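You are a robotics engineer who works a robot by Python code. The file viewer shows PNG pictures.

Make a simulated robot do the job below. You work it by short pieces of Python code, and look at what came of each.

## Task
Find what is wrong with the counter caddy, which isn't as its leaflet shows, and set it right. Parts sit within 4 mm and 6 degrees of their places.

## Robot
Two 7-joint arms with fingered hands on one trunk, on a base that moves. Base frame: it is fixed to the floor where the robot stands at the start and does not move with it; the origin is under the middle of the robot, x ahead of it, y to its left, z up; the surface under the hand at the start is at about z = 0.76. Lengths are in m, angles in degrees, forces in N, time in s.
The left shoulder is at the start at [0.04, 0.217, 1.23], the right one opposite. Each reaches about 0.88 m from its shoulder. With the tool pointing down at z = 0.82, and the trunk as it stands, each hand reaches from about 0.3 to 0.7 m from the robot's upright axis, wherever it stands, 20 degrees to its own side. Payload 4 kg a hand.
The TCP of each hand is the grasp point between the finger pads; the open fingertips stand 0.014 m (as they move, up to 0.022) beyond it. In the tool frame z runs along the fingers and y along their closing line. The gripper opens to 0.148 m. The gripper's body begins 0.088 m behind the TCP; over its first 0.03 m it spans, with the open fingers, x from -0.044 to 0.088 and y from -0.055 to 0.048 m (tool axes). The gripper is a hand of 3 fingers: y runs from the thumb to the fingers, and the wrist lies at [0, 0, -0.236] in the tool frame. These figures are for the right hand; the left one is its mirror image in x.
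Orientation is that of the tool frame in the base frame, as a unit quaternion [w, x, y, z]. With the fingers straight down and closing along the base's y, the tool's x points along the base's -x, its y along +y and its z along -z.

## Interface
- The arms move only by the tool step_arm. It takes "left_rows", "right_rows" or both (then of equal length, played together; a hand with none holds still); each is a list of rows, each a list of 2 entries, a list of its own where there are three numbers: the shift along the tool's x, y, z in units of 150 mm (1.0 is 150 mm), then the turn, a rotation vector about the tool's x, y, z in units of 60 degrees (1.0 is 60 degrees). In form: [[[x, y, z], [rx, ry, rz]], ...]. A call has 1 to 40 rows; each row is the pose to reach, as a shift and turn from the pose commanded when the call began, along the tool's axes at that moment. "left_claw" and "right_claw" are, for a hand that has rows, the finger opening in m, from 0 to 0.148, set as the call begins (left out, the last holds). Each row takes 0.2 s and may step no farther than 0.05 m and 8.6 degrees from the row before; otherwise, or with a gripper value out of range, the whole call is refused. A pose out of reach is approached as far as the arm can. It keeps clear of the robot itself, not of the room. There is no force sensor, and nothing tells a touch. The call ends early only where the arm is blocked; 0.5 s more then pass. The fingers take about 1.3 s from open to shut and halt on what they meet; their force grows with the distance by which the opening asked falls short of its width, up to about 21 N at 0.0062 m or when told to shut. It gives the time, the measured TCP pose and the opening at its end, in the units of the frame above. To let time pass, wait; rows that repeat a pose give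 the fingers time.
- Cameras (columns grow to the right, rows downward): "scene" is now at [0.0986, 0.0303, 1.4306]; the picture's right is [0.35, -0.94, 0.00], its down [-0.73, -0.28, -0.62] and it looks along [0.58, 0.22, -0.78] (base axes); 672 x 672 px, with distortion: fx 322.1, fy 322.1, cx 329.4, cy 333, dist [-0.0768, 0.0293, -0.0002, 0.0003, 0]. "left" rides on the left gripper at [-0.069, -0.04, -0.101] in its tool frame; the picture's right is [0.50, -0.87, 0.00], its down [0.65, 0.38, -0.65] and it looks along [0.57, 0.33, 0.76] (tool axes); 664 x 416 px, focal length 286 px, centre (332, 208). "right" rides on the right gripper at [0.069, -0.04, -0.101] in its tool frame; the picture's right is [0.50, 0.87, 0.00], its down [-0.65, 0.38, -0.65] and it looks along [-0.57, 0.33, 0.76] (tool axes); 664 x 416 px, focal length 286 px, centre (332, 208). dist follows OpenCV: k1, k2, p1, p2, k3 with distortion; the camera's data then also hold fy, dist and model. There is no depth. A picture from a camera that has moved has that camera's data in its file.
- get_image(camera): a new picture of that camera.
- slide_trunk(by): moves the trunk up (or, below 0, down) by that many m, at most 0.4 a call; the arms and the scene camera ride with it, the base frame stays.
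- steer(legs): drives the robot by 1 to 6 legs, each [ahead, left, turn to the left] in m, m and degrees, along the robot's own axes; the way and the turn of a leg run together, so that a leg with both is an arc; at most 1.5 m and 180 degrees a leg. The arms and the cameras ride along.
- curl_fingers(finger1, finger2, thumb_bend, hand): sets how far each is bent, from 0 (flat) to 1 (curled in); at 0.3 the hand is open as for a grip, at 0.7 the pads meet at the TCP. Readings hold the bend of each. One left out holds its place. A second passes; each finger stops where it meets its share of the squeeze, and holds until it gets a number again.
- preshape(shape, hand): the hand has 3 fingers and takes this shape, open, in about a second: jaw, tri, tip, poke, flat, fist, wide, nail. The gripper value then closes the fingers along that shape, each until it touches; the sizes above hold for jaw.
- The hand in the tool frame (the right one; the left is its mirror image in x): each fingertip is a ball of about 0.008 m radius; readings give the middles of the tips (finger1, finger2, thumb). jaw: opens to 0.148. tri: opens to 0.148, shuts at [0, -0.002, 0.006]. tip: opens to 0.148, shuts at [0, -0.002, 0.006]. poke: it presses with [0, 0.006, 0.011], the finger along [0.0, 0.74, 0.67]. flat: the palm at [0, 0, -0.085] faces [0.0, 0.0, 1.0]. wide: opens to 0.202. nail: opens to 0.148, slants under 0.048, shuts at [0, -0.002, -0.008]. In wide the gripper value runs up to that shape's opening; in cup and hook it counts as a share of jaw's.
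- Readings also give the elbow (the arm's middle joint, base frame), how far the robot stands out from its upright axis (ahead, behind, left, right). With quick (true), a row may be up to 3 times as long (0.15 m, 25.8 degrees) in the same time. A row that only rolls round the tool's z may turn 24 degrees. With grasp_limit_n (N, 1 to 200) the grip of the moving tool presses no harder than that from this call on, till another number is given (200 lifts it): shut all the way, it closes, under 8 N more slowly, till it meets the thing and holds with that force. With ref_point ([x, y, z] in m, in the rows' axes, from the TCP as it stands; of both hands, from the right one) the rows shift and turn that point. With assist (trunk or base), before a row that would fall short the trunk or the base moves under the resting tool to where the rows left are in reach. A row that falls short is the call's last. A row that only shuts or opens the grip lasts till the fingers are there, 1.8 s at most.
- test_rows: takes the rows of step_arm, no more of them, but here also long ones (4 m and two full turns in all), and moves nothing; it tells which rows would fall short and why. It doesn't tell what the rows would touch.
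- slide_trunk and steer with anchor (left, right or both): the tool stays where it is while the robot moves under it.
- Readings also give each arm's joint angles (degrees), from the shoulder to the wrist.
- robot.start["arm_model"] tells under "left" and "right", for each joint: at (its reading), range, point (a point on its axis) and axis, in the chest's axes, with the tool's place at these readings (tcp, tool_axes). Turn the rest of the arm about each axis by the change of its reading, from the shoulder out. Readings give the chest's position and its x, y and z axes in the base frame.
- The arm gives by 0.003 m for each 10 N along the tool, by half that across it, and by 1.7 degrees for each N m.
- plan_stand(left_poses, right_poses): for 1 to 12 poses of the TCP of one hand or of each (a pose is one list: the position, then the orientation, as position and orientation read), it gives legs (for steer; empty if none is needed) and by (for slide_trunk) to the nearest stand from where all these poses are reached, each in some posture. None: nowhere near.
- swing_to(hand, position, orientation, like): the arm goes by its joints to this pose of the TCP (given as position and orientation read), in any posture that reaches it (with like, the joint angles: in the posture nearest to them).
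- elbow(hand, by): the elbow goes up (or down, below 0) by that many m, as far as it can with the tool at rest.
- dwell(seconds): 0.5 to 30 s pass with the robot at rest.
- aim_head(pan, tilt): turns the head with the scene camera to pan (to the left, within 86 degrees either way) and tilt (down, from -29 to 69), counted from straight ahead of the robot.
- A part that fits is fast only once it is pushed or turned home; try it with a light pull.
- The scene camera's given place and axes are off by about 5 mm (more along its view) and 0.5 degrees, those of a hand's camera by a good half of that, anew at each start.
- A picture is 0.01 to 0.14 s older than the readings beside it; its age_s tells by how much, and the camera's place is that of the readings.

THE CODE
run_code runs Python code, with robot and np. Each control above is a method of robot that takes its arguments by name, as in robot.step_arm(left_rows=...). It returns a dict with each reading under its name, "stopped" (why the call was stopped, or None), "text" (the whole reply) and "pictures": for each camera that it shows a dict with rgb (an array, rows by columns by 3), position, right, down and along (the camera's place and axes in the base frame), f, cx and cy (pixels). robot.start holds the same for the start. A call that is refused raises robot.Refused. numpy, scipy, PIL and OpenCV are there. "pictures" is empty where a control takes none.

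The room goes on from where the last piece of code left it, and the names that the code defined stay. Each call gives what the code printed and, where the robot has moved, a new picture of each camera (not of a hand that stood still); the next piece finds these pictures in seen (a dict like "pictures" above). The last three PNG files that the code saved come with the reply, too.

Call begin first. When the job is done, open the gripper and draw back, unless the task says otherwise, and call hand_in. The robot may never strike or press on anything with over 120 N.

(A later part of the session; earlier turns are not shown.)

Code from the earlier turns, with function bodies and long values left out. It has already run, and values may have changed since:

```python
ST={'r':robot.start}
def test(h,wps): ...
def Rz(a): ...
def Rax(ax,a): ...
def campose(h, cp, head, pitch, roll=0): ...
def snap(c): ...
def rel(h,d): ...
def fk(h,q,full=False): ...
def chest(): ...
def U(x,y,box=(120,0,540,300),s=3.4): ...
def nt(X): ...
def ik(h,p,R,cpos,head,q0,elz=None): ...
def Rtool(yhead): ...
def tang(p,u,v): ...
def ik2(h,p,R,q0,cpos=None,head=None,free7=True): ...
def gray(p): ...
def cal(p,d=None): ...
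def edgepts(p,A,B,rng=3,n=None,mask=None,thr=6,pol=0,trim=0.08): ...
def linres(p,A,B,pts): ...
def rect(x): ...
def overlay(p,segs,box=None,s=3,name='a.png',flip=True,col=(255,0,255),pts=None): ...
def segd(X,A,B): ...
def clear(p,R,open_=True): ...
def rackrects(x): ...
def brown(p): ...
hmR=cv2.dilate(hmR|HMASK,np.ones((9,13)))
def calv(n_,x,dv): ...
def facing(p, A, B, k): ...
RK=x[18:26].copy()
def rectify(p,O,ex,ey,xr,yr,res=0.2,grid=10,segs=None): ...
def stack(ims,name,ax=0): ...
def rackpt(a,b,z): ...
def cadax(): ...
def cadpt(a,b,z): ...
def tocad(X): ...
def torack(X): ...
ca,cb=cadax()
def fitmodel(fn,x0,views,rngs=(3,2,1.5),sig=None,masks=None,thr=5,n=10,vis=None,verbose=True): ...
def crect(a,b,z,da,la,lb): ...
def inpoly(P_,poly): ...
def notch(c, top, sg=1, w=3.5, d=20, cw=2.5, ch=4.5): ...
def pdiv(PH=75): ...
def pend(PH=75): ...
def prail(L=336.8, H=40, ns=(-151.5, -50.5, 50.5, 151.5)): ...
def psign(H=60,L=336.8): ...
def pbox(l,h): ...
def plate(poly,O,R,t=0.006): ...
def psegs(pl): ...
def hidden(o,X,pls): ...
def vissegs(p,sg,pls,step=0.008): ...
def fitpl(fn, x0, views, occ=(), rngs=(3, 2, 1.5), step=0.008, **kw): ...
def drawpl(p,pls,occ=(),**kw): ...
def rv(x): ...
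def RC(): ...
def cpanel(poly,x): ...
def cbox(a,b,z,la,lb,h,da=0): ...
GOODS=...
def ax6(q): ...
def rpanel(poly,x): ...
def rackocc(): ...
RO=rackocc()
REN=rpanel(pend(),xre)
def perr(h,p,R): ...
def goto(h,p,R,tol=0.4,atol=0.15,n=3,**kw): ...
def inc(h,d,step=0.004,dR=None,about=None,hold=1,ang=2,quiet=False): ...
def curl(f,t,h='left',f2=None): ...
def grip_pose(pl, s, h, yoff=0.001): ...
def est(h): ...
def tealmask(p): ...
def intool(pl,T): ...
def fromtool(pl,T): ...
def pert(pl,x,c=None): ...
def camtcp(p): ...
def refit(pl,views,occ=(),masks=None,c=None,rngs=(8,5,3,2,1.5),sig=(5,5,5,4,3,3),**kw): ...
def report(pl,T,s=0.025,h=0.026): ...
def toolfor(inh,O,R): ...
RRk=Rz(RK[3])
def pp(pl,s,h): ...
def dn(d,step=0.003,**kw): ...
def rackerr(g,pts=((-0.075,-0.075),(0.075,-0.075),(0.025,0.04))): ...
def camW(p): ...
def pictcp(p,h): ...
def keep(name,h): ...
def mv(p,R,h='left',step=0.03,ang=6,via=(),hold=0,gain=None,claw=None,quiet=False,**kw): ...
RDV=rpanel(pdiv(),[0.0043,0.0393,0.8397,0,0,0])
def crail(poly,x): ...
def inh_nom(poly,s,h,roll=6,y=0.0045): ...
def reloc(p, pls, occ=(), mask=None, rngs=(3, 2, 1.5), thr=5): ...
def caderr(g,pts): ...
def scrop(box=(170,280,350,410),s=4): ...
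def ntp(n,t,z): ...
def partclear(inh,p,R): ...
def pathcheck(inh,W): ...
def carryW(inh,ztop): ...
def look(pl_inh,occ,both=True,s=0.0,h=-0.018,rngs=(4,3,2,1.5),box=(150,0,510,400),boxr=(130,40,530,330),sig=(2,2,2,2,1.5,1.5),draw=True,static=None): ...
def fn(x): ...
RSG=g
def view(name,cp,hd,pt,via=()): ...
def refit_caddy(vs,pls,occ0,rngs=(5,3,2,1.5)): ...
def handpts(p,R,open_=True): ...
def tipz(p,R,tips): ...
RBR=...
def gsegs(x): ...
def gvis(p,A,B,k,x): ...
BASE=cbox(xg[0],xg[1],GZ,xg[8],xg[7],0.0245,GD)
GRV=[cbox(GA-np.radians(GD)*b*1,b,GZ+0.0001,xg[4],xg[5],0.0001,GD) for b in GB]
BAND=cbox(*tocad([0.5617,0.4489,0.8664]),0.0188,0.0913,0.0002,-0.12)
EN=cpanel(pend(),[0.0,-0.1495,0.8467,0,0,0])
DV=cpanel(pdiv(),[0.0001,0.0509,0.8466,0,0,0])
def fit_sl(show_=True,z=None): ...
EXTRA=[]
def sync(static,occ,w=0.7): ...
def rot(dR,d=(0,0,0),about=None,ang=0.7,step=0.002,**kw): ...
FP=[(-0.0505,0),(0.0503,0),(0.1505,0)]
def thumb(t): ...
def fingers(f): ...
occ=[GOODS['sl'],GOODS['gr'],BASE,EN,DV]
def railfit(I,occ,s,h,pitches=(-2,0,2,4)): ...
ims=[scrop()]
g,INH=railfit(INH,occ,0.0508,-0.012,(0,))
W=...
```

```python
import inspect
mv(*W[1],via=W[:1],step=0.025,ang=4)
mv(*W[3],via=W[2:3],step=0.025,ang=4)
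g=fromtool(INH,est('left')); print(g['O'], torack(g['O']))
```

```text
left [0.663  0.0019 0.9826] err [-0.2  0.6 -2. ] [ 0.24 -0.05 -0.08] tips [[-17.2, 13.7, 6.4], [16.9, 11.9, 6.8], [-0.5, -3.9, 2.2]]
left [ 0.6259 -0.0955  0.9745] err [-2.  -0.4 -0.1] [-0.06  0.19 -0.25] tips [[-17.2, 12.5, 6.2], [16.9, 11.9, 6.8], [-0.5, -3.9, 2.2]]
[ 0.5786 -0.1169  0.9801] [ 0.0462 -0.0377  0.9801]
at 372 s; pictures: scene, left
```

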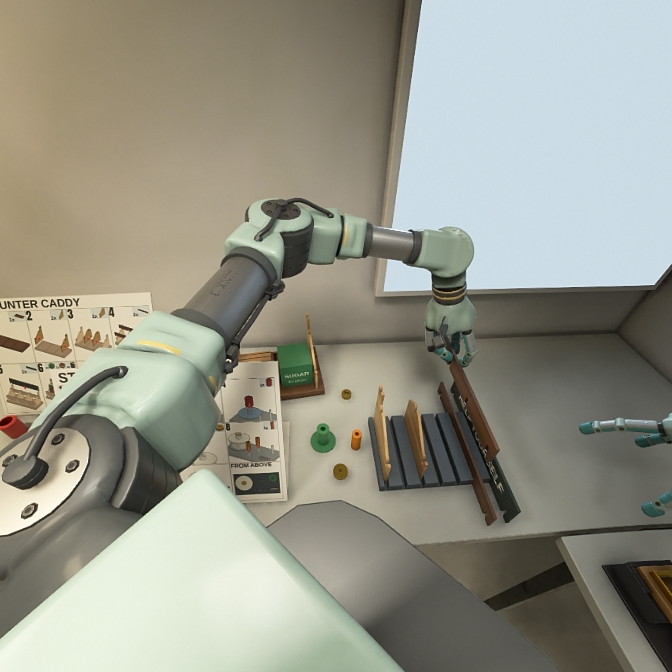

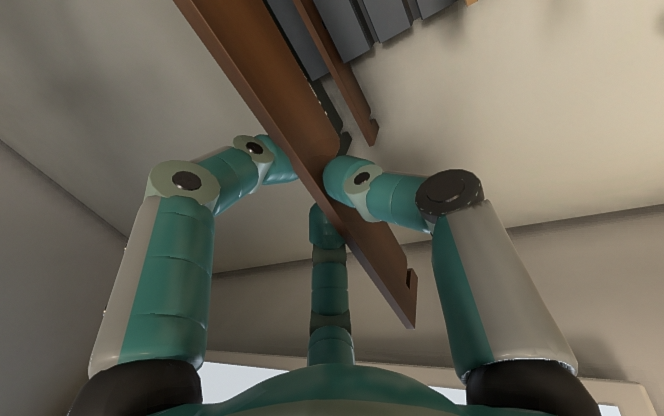

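```python
p,R=toolfor(INH,rackpt(0.048,-RK[5],0.885),RRk); mv(p,R,step=0.015)
g,INH2=look(INH,RO+[REN,RDV,RSG,RBR],s=0.0508,h=-0.012,static=RO)
rackerr(g,pts=((-0.168,-0.04),(0.168,-0.04),(-0.168,0),(0.168,0)))
```

```text
left [ 0.6284 -0.0947  0.8801] err [0.6 0.3 0.5] [-0.11  0.15  0.25] tips [[-17.4, 13.3, 6.0], [16.9, 11.9, 6.8], [-0.5, -3.9, 2.2]]
reloc [-0.08 -0.39 -0.17 -0.    0.01 -0.01]
reloc [ 0.26 -1.31 -0.72 -0.03  0.   -0.03]
fit [ 0.5821  0.9815  1.3351 -0.3681  0.099  -0.592 ] 
  sd [0.1078 0.0559 0.0777 0.0866 0.0329 0.0253] med 0.26 n 282 in 0.69
grip point in tool mm [-0.1  3.3  6.3] rot [14.08  4.33  0.51]
[array([-118.6,  -36.4,  847.9]), array([217.4, -38.4, 846.3]), array([-118.4,  -36.1,  887.9]), array([217.6, -38.1, 886.3])]
at 374 s; pictures: scene, left, a.png, b.png
```

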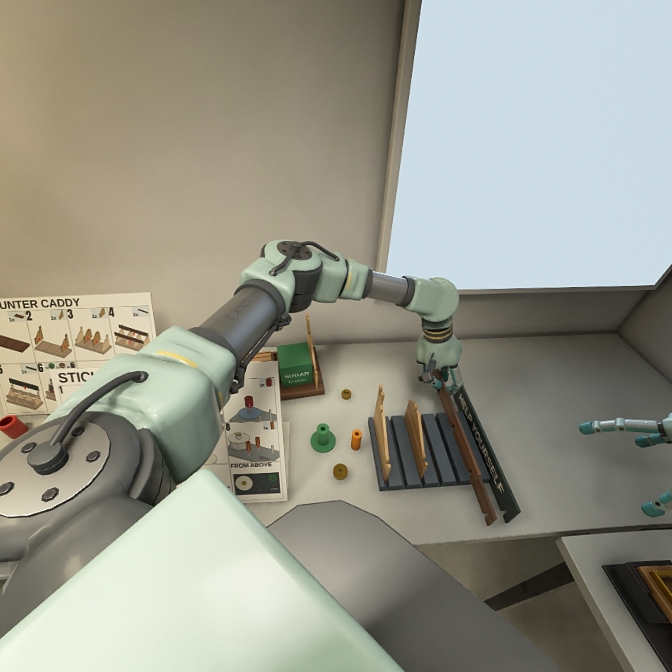

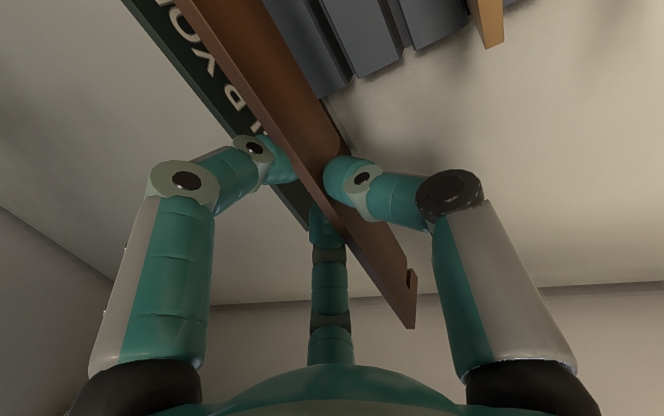

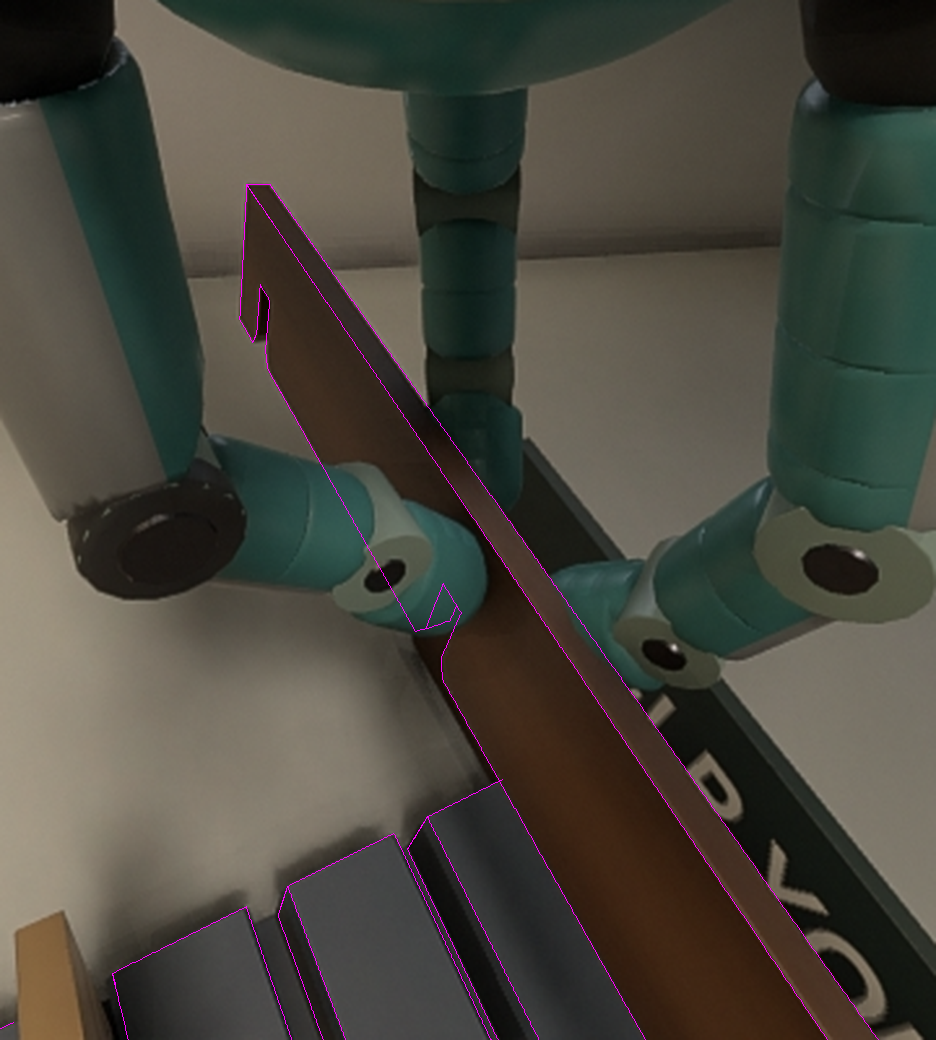

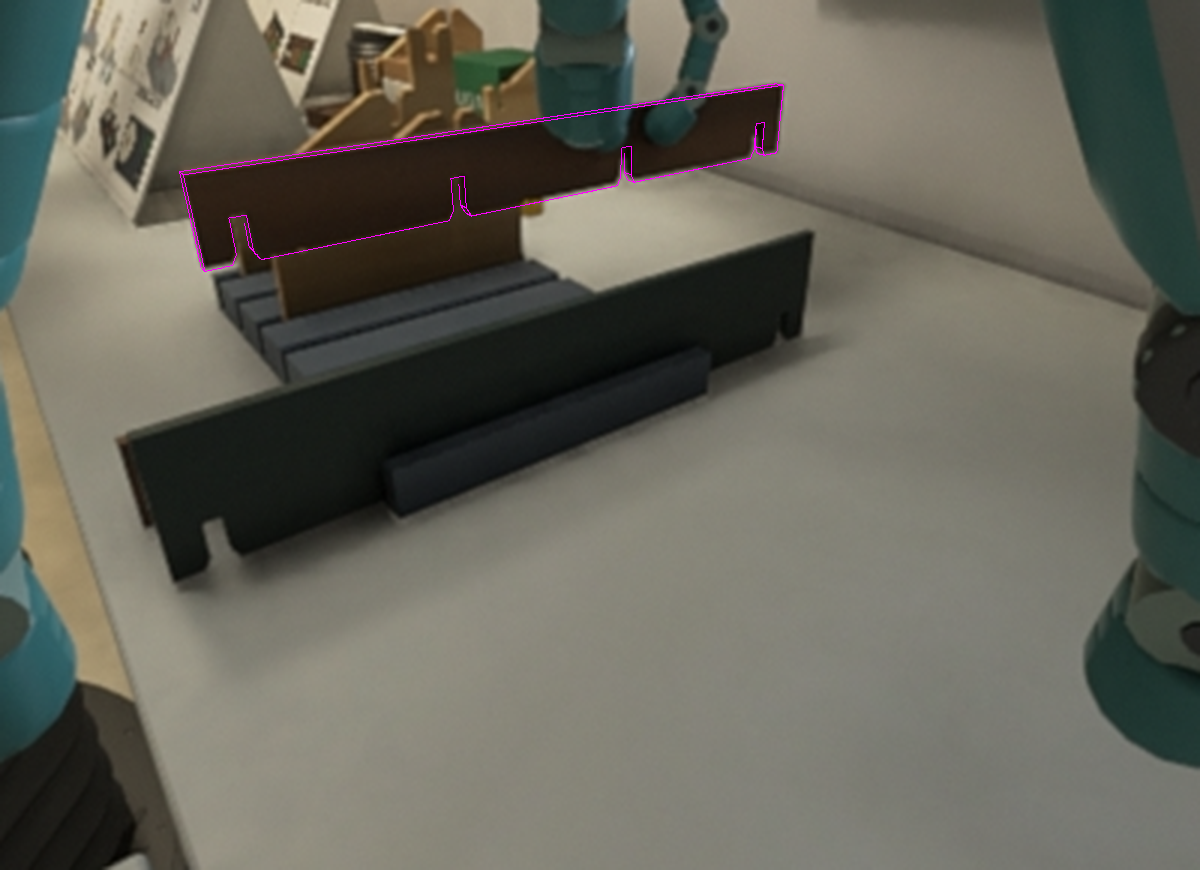

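```python
INH=INH2
p,R=toolfor(INH,rackpt(0.048,-RK[5],0.830),RRk); mv(p,R,step=0.008)
g,INH2=look(INH,RO+[REN,RDV,RSG,RBR],s=0.0508,h=-0.012,static=RO)
rackerr(g,pts=((-0.168,-0.04),(0.168,-0.04),(-0.168,0),(0.168,0)))
```

```text
left [ 0.6276 -0.096   0.8241] err [-0.1  0.2  0.8] [-0.17 -0.23  0.12] tips [[-17.4, 13.3, 6.0], [16.9, 11.9, 6.8], [-0.5, -3.9, 2.2]]
reloc [ 0.18 -0.55  0.09 -0.   -0.01 -0.01]
reloc [ 0.25 -1.08 -0.9  -0.06  0.01 -0.02]
fit [-0.1654 -0.3116 -0.4603  0.2226 -0.1967  0.1428] 
  sd [0.1223 0.0547 0.0777 0.0913 0.0371 0.0261] med 0.25 n 296 in 0.69
grip point in tool mm [-0.2  3.4  6.8] rot [14.3   4.55  0.38]
[array([-119.9,  -39.8,  789.1]), array([216.1, -38.3, 791.2]), array([-120.2,  -39.8,  829.1]), array([215.8, -38.3, 831.2])]
at 376 s; pictures: scene, left, a.png, b.png
```

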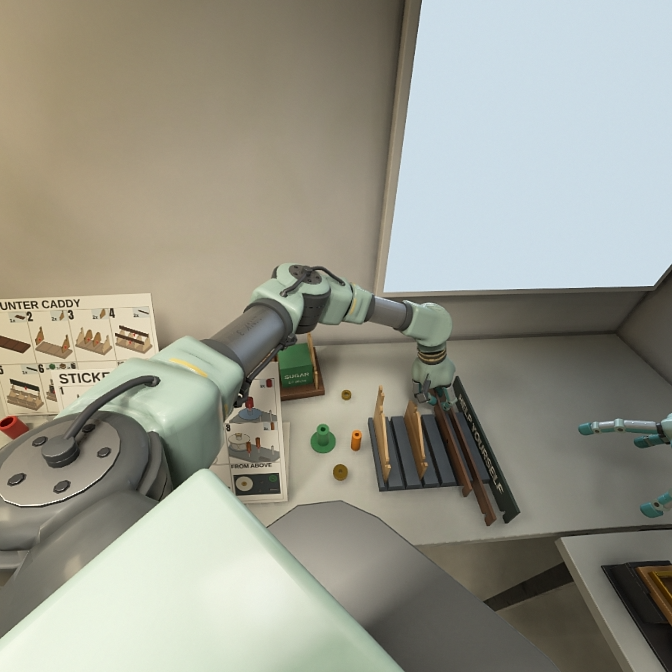

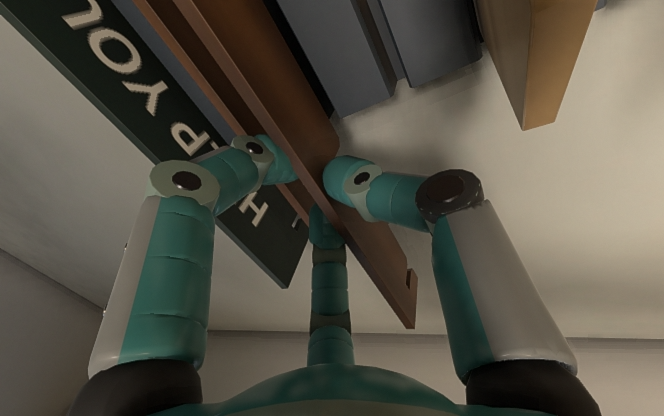

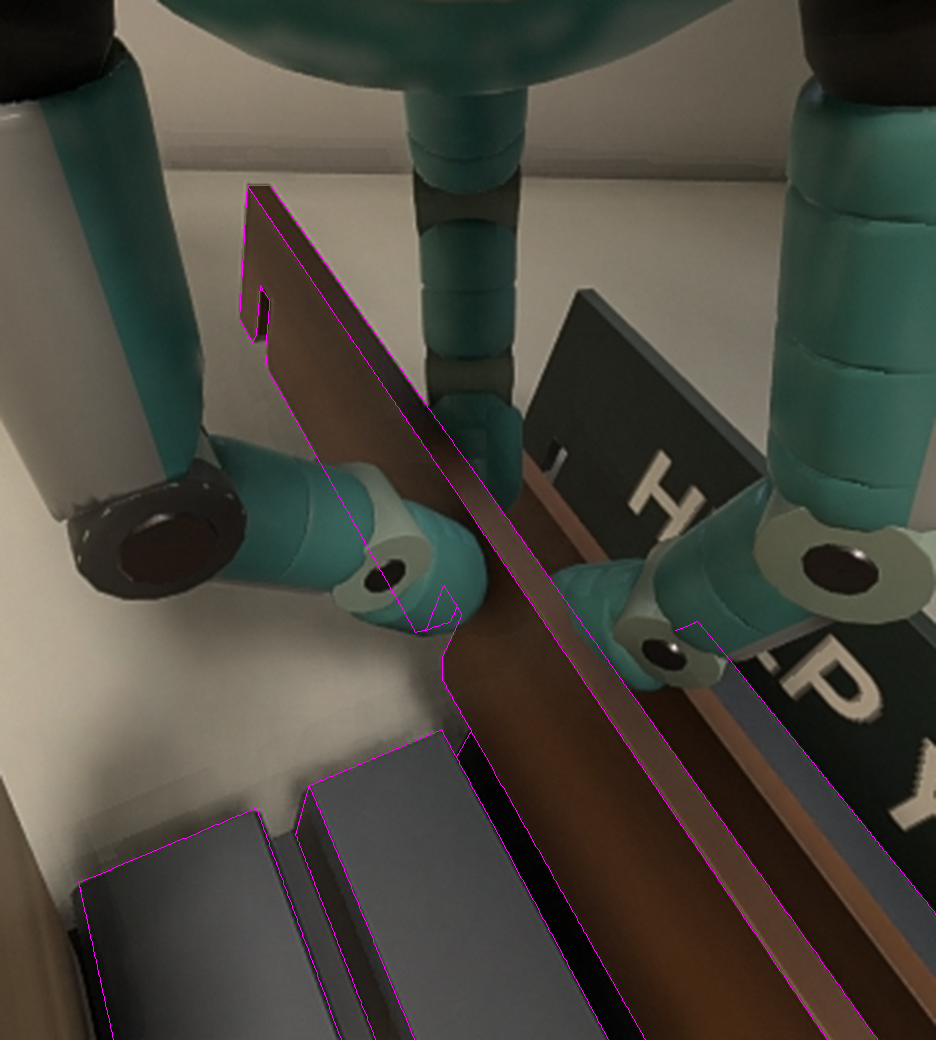

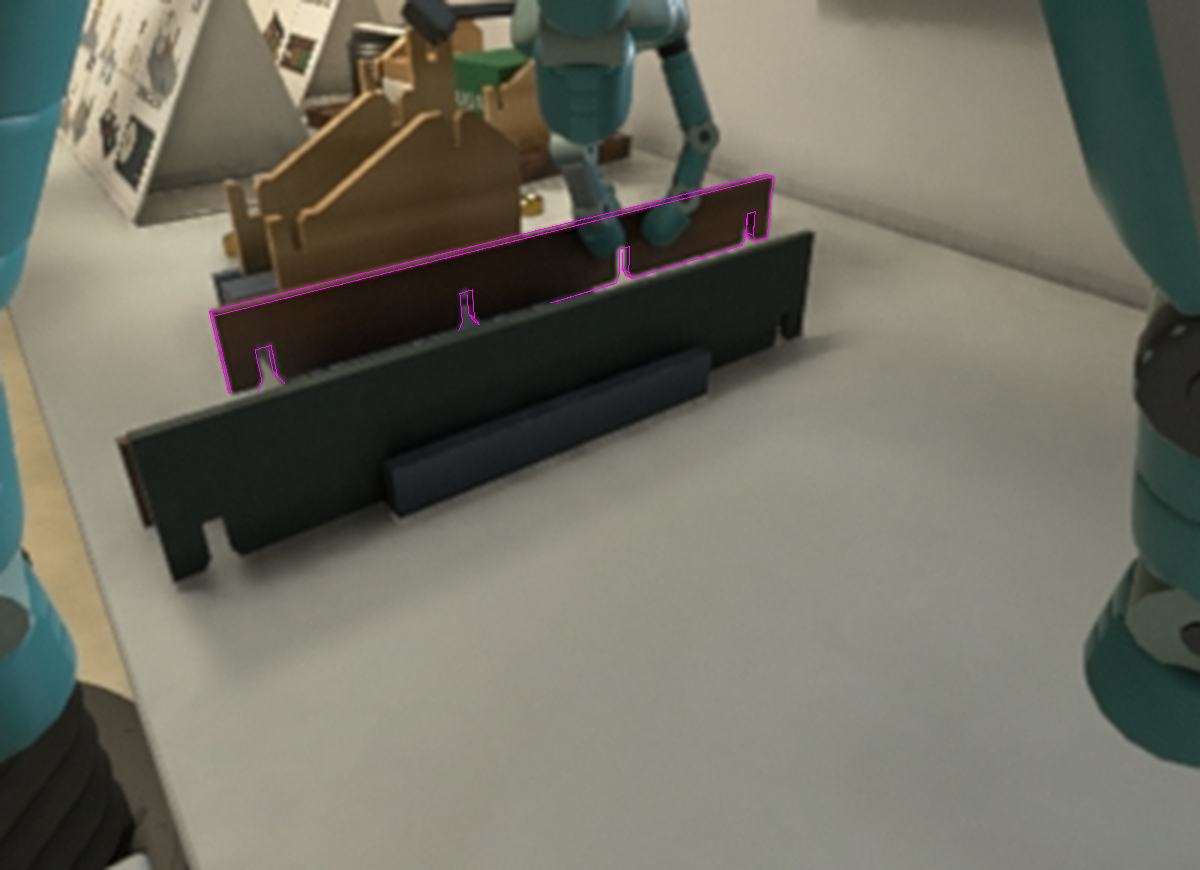

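```python
INH=INH2
rb=RRk[:,1]; print(rb)
dn(rb*0.0011,gain=0.3)
dn([0,0,-0.015],step=0.003,gain=0.3)
g,INH2=look(INH,RO+[REN,RDV,RSG,RBR],s=0.0508,h=-0.012,static=RO)
rackerr(g,pts=((-0.168,-0.04),(0.168,-0.04),(-0.168,0),(0.168,0)))
```

```text
[-0.3135  0.9496  0.    ]
left [ 0.628  -0.0942  0.8238] err [0.7 0.7 0. ] [-0.08 -0.08 -0.1 ] tips [[-17.4, 13.3, 6.0], [16.9, 11.9, 6.8], [-0.5, -3.9, 2.2]]
left [ 0.6285 -0.0949  0.8091] err [ 1.1 -0.1  0.3] [-0.01 -0.05  0.02] tips [[-17.4, 13.3, 6.0], [16.9, 11.9, 6.8], [-0.5, -3.9, 2.2]]
reloc [-0.01 -0.53 -0.49  0.01  0.   -0.  ]
reloc [ 0.3  -1.01 -0.89 -0.06  0.01 -0.03]
fit [-0.0009  0.1449  0.2012 -0.3852  0.062  -0.0518] 
  sd [0.1663 0.0608 0.0847 0.1527 0.0401 0.0315] med 0.21 n 231 in 0.74
grip point in tool mm [-0.2  3.4  6.6] rot [13.92  4.48  0.44]
[array([-118.7,  -39.1,  774.1]), array([217.3, -38. , 776.2]), array([-118.9,  -38.8,  814.1]), array([217.1, -37.7, 816.2])]
at 378 s; pictures: scene, left, a.png, b.png
```

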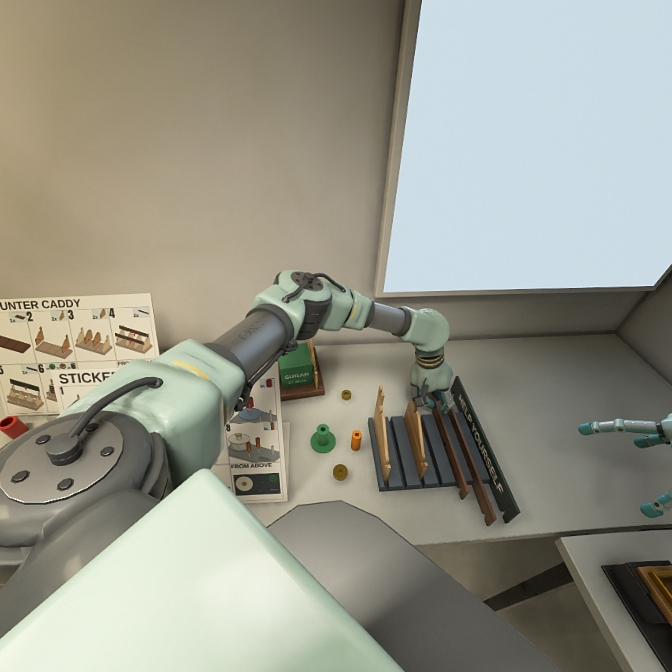

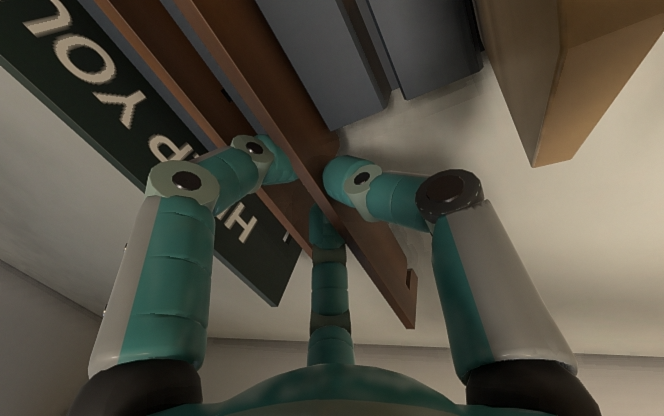

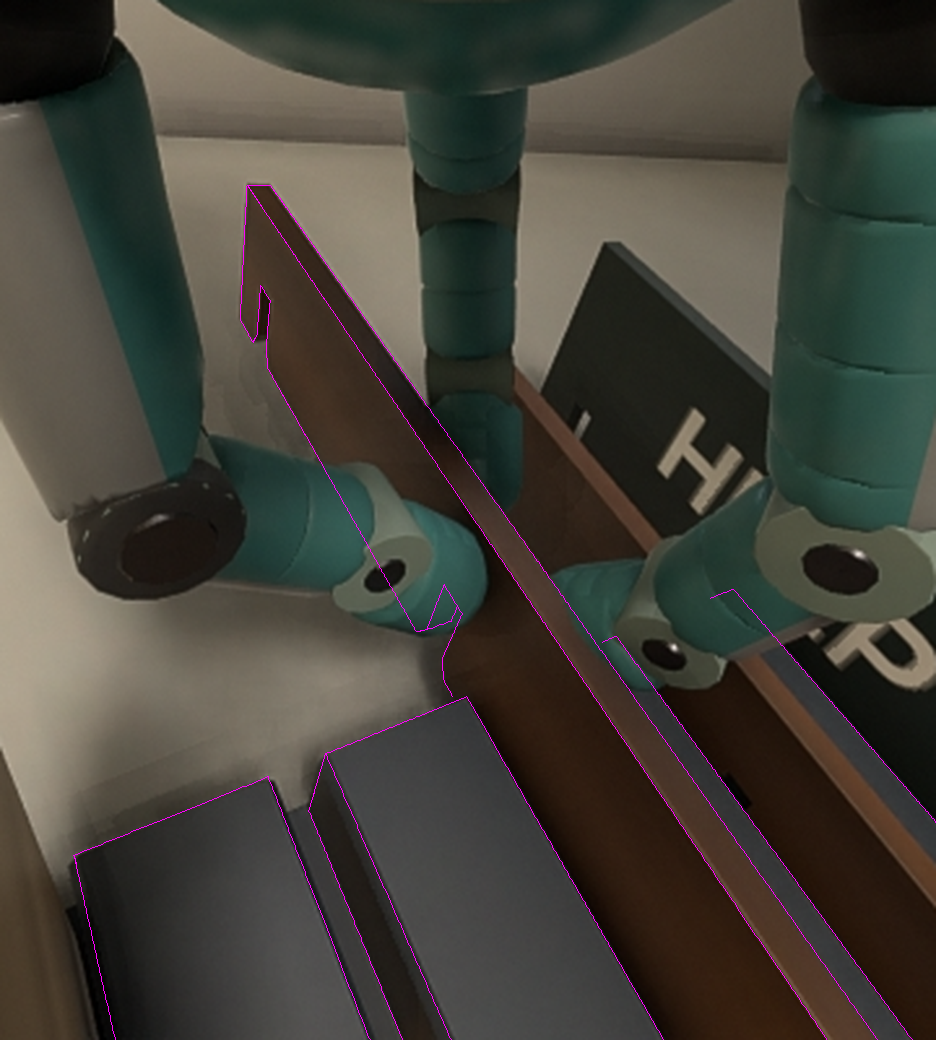

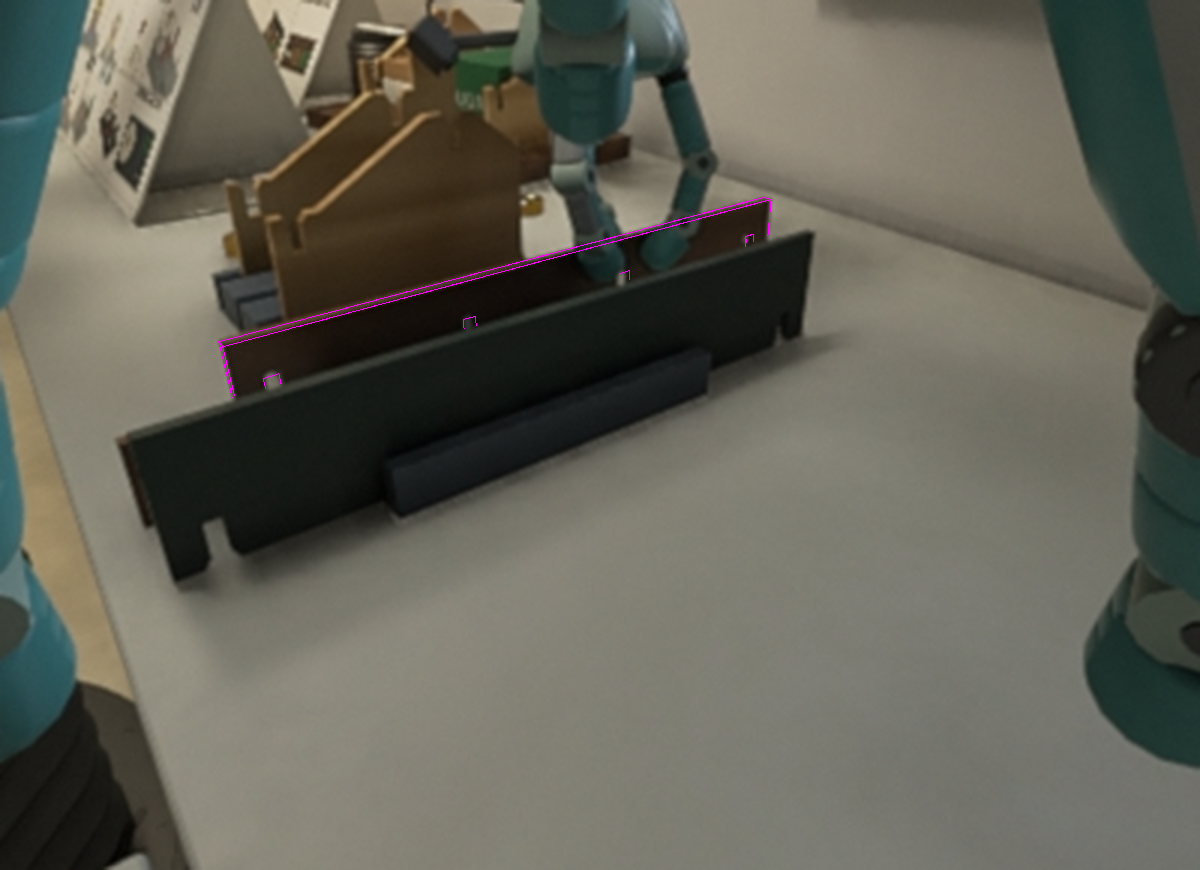

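```python
INH=INH2
dn([0,0,-0.007],step=0.002,gain=0)
g,INH2=look(INH,RO+[REN,RDV,RSG,RBR],s=0.0508,h=-0.012,static=RO,draw=False)
rackerr(g,pts=((-0.168,-0.04),(0.168,-0.04),(-0.168,0),(0.168,0)))
curl(0.58,0.665)
p,R=est('left')
mv(p-R[:,2]*0.0+np.array([0,0,0.03]),R,step=0.006,gain=0.3)
```

```text
left [ 0.6283 -0.0941  0.803 ] err [0.5 0.7 1.1] [-0.1   0.01  0.04] tips [[-17.4, 13.3, 6.0], [16.9, 11.9, 6.8], [-0.5, -3.9, 2.2]]
reloc [ 0.28 -0.92 -0.97  0.02 -0.   -0.01]
reloc [ 0.31 -1.21 -0.78 -0.04  0.01 -0.04]
fit [ 0.5242 -0.2695 -0.3544  0.0384 -0.0568  0.0413] 
  sd [0.2261 0.0648 0.0906 0.1517 0.0436 0.0334] med 0.19 n 221 in 0.76
grip point in tool mm [0.3 3.6 7. ] rot [13.95  4.54  0.4 ]
[array([-118.3,  -39.3,  767.2]), array([217.7, -37.9, 769.3]), array([-118.6,  -39. ,  807.2]), array([217.4, -37.5, 809.3])]
curl [0.57, 0.57, 0.66] [[-27.5, 16.3, 6.8], [27.6, 16.1, 5.6], [-0.1, -14.7, 6.6]] 0.0267 [ 0.6285 -0.0937  0.8022]
left [ 0.6271 -0.0952  0.8321] err [-0.7 -0.4  0.2] [-0.02  0.13  0.06] tips [[-27.8, 15.6, 5.8], [27.6, 16.1, 5.6], [-0.1, -14.7, 6.6]]
at 382 s; pictures: scene, left
```

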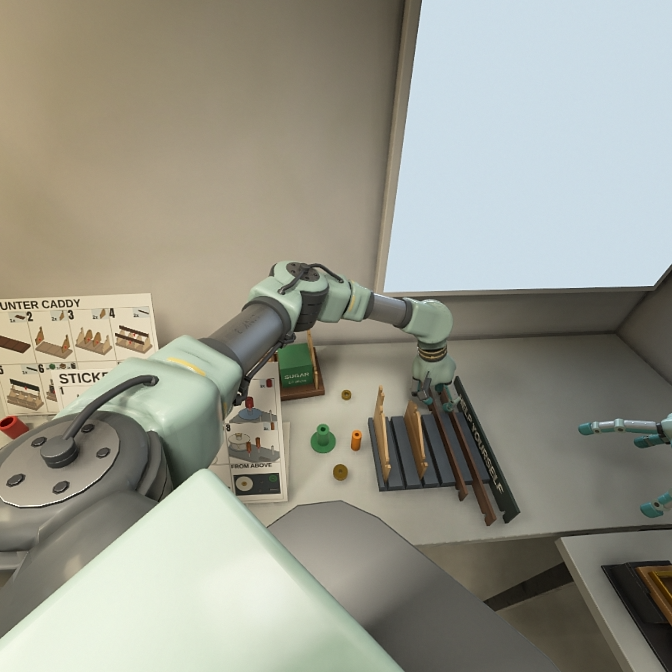

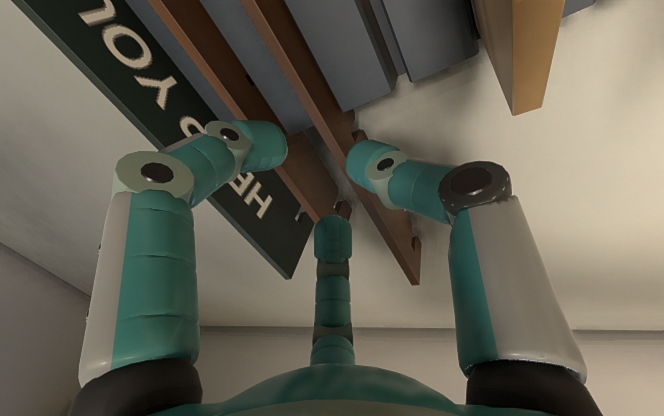

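```python
p,R=est('left')
mv(p+np.array([0,0,0.08]),R,step=0.02)
A=cal(keep('cur','left')); B=cal(keep('curr','right'))
RFR=plate(prail(),rackpt(0.0495,-RK[5],0.805),RRk)
allp=[REN,RDV,RSG,RBR,RFR]
A=reloc(A,RO,allp,tealmask(A)); B=reloc(B,RO,allp,hmR)
RFR=refit(RFR,[A,B],RO+[REN,RDV,RSG,RBR],[tealmask(A),hmR],c=RFR['O'],rngs=(4,3,2,1.5),sig=(2,2,2,2,1.5,1.5))
rackerr(RFR,pts=((-0.168,-0.04),(0.168,-0.04),(-0.168,0),(0.168,0)))
drawpl(A,[REN,RDV,RSG,RBR,RFR]+RO,RO+[REN,RDV,RSG,RBR,RFR],box=(0,0,664,416),s=2,name='a.png')
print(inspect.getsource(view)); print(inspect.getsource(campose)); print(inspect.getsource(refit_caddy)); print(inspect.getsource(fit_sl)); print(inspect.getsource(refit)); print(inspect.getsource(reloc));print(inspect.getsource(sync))
```

```text
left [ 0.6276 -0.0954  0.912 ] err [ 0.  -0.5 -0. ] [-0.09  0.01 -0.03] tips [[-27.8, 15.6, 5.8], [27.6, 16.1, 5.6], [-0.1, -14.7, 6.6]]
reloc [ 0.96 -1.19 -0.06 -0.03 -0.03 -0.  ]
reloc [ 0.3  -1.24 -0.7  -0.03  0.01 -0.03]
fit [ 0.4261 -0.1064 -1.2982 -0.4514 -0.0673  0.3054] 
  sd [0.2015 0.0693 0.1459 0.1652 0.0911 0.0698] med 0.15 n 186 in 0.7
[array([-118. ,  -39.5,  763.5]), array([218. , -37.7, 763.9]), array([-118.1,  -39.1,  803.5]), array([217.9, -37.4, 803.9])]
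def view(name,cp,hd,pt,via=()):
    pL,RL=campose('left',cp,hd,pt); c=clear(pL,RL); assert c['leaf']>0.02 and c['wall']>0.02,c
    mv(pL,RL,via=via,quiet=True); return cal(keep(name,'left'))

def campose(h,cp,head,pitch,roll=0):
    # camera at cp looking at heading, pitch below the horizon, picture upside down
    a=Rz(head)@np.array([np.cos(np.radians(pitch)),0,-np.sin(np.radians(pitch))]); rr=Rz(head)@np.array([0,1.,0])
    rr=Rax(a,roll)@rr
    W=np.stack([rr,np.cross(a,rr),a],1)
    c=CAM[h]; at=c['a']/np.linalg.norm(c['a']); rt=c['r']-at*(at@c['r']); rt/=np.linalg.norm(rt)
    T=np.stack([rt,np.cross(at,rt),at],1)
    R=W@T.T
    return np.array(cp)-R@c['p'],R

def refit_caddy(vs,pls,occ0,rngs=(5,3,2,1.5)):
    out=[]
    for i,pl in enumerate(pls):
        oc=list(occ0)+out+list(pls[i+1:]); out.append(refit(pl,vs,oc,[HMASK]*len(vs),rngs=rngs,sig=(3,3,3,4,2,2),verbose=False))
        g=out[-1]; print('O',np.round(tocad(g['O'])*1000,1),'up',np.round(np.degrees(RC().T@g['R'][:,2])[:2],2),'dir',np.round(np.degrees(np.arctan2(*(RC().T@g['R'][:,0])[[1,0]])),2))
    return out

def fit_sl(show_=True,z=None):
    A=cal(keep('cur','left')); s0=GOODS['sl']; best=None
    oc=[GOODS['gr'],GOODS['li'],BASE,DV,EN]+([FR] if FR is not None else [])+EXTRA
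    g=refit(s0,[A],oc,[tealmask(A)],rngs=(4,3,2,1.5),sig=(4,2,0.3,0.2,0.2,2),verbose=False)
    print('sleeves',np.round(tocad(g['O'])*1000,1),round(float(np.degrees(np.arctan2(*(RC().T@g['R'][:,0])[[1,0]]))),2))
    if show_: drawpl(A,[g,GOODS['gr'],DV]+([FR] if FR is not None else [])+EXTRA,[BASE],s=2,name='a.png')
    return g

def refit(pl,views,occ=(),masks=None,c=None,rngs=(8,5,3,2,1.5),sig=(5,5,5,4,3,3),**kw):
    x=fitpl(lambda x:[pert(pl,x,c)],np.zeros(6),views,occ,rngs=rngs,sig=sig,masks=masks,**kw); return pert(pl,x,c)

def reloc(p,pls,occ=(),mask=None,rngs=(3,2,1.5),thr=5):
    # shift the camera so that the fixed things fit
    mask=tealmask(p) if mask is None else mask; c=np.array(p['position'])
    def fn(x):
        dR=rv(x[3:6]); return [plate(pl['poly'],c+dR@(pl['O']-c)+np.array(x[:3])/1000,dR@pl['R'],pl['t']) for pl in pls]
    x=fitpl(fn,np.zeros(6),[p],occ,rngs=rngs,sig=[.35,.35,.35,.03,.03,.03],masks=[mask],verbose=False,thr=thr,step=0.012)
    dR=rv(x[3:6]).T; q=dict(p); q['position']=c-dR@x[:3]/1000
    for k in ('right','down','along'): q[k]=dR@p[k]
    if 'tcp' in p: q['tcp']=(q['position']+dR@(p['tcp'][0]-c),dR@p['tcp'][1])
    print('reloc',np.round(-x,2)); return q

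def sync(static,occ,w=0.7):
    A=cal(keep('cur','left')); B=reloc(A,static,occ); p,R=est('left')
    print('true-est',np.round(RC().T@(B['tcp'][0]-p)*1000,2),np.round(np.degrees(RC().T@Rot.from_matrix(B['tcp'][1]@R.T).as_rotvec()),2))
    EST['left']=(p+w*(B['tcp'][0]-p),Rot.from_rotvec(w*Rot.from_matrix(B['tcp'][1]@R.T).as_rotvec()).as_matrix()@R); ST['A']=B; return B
at 384 s; pictures: scene, left, a.png
```

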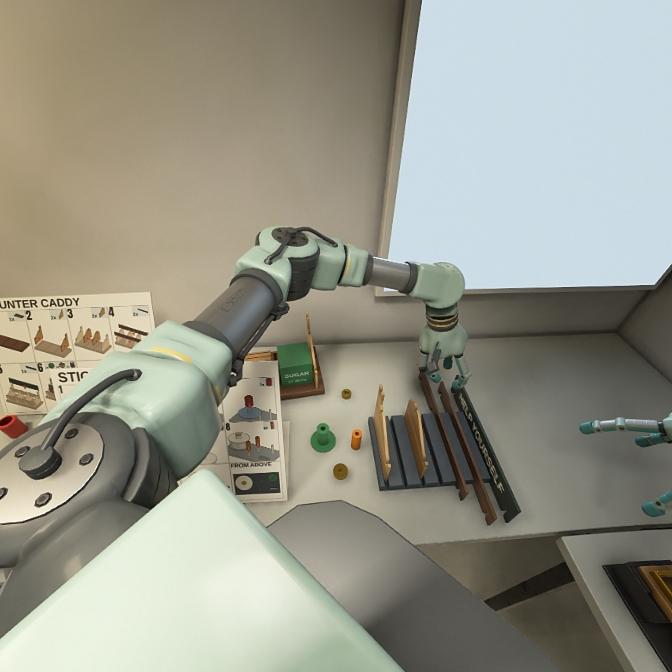

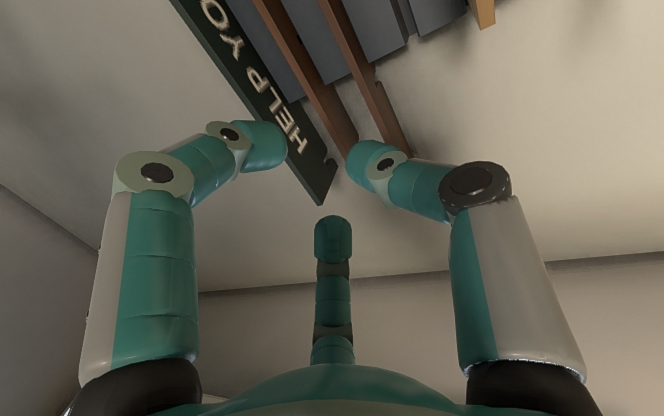

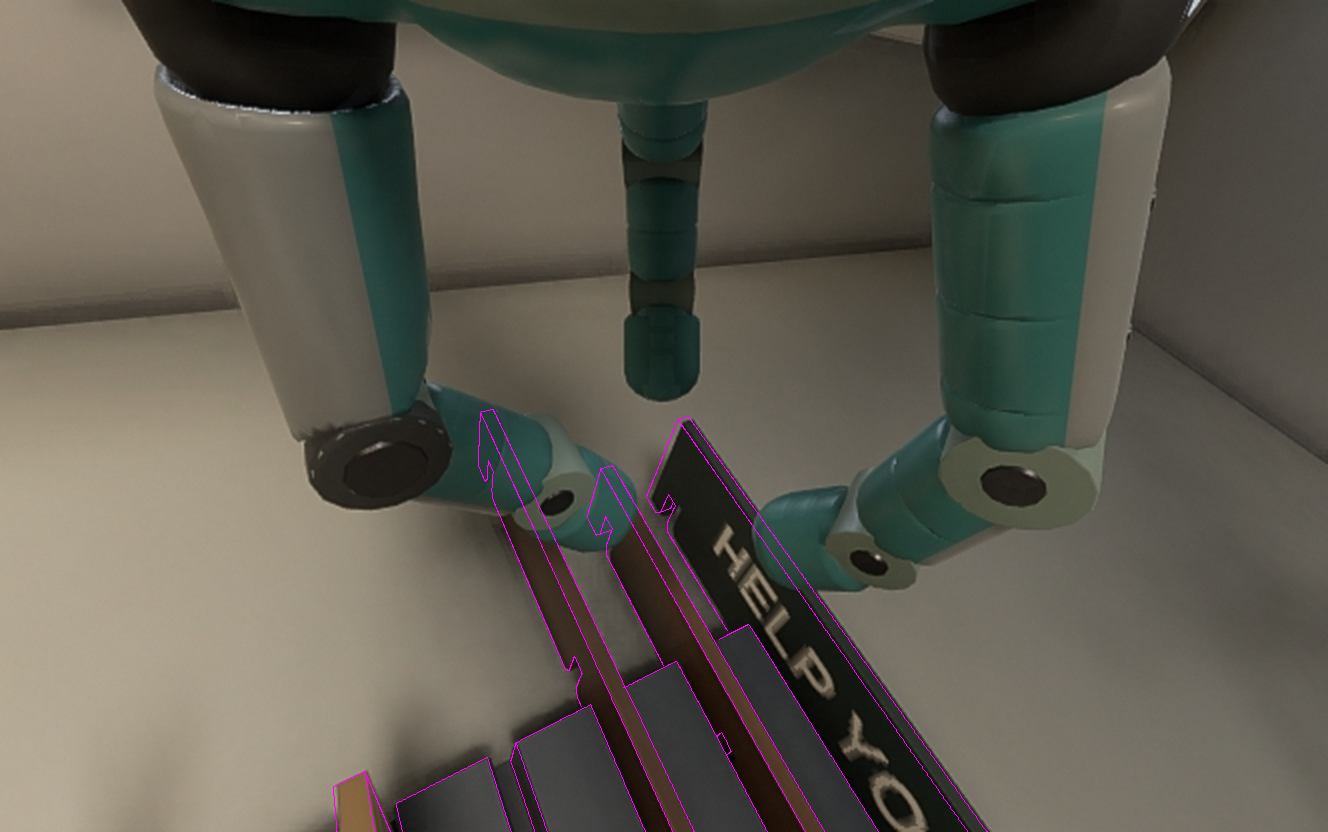

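```python
p,R=est('left')
mv(p+np.array([0,0,0.07]),R,step=0.03)
mv(*est('left'),claw=0.148,hold=2,quiet=True)
w1=(ntp(0.62,0.0,1.0),Rtool(-50))
pL,RL=campose('left',[0.53,0.30,1.10],30,56)
pathcheck(None,[w1,(pL,RL)])
```

```text
left [ 0.628  -0.0961  0.9824] err [ 0.4 -0.8  0.4] [ 0.04 -0.05  0.05] tips [[-27.8, 15.6, 5.8], [27.6, 16.1, 5.6], [-0.1, -14.7, 6.6]]
part leaf/wall/zmin, hand leaf/wall [9.    9.    9.    0.068 0.139]
part leaf/wall/zmin, hand leaf/wall [9.    9.    9.    0.063 0.099]
at 387 s; pictures: scene, left
```

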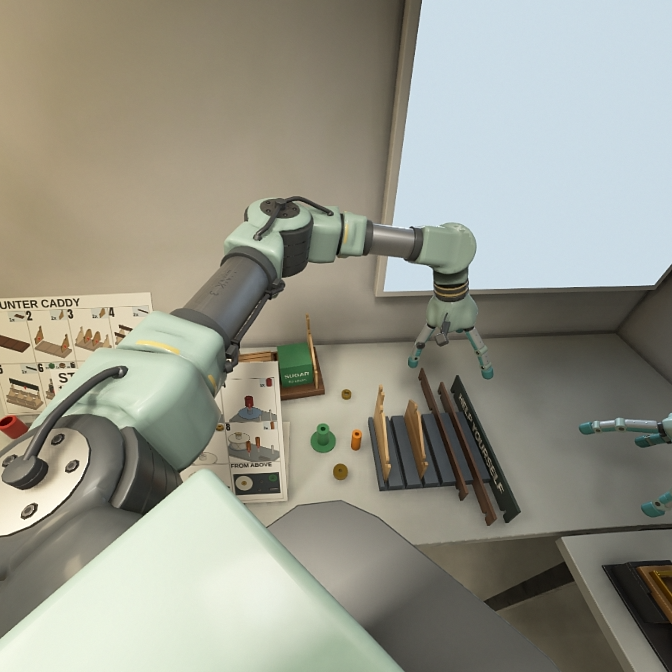

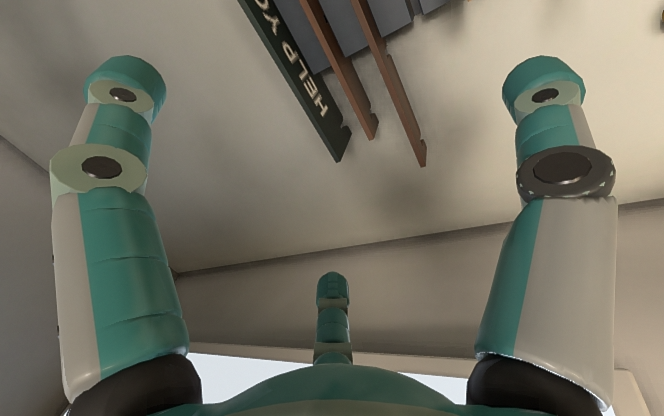

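```python
V1=view('c1',[0.53,0.30,1.10],30,56,via=[w1])
V2=view('c2',[0.66,0.21,1.06],105,55)
V3=view('c3',[0.56,0.34,1.075],30,55)
print(GOODS.keys(), type(BAND), type(GRV), len(GRV), EXTRA)
st=[BASE,DV,EN]
oc=[GOODS['gr'],GOODS['li'],GOODS['sl']]
for i,v in enumerate([V1,V2,V3]):
    drawpl(v,st+oc,st+oc,box=(80,0,584,330),s=2.6,name='abc'[i]+'.png')
```

```text
dict_keys(['sl', 'gr', 'li']) <class 'dict'> <class 'list'> 4 []
at 397 s; pictures: scene, left, a.png, b.png, c.png
```

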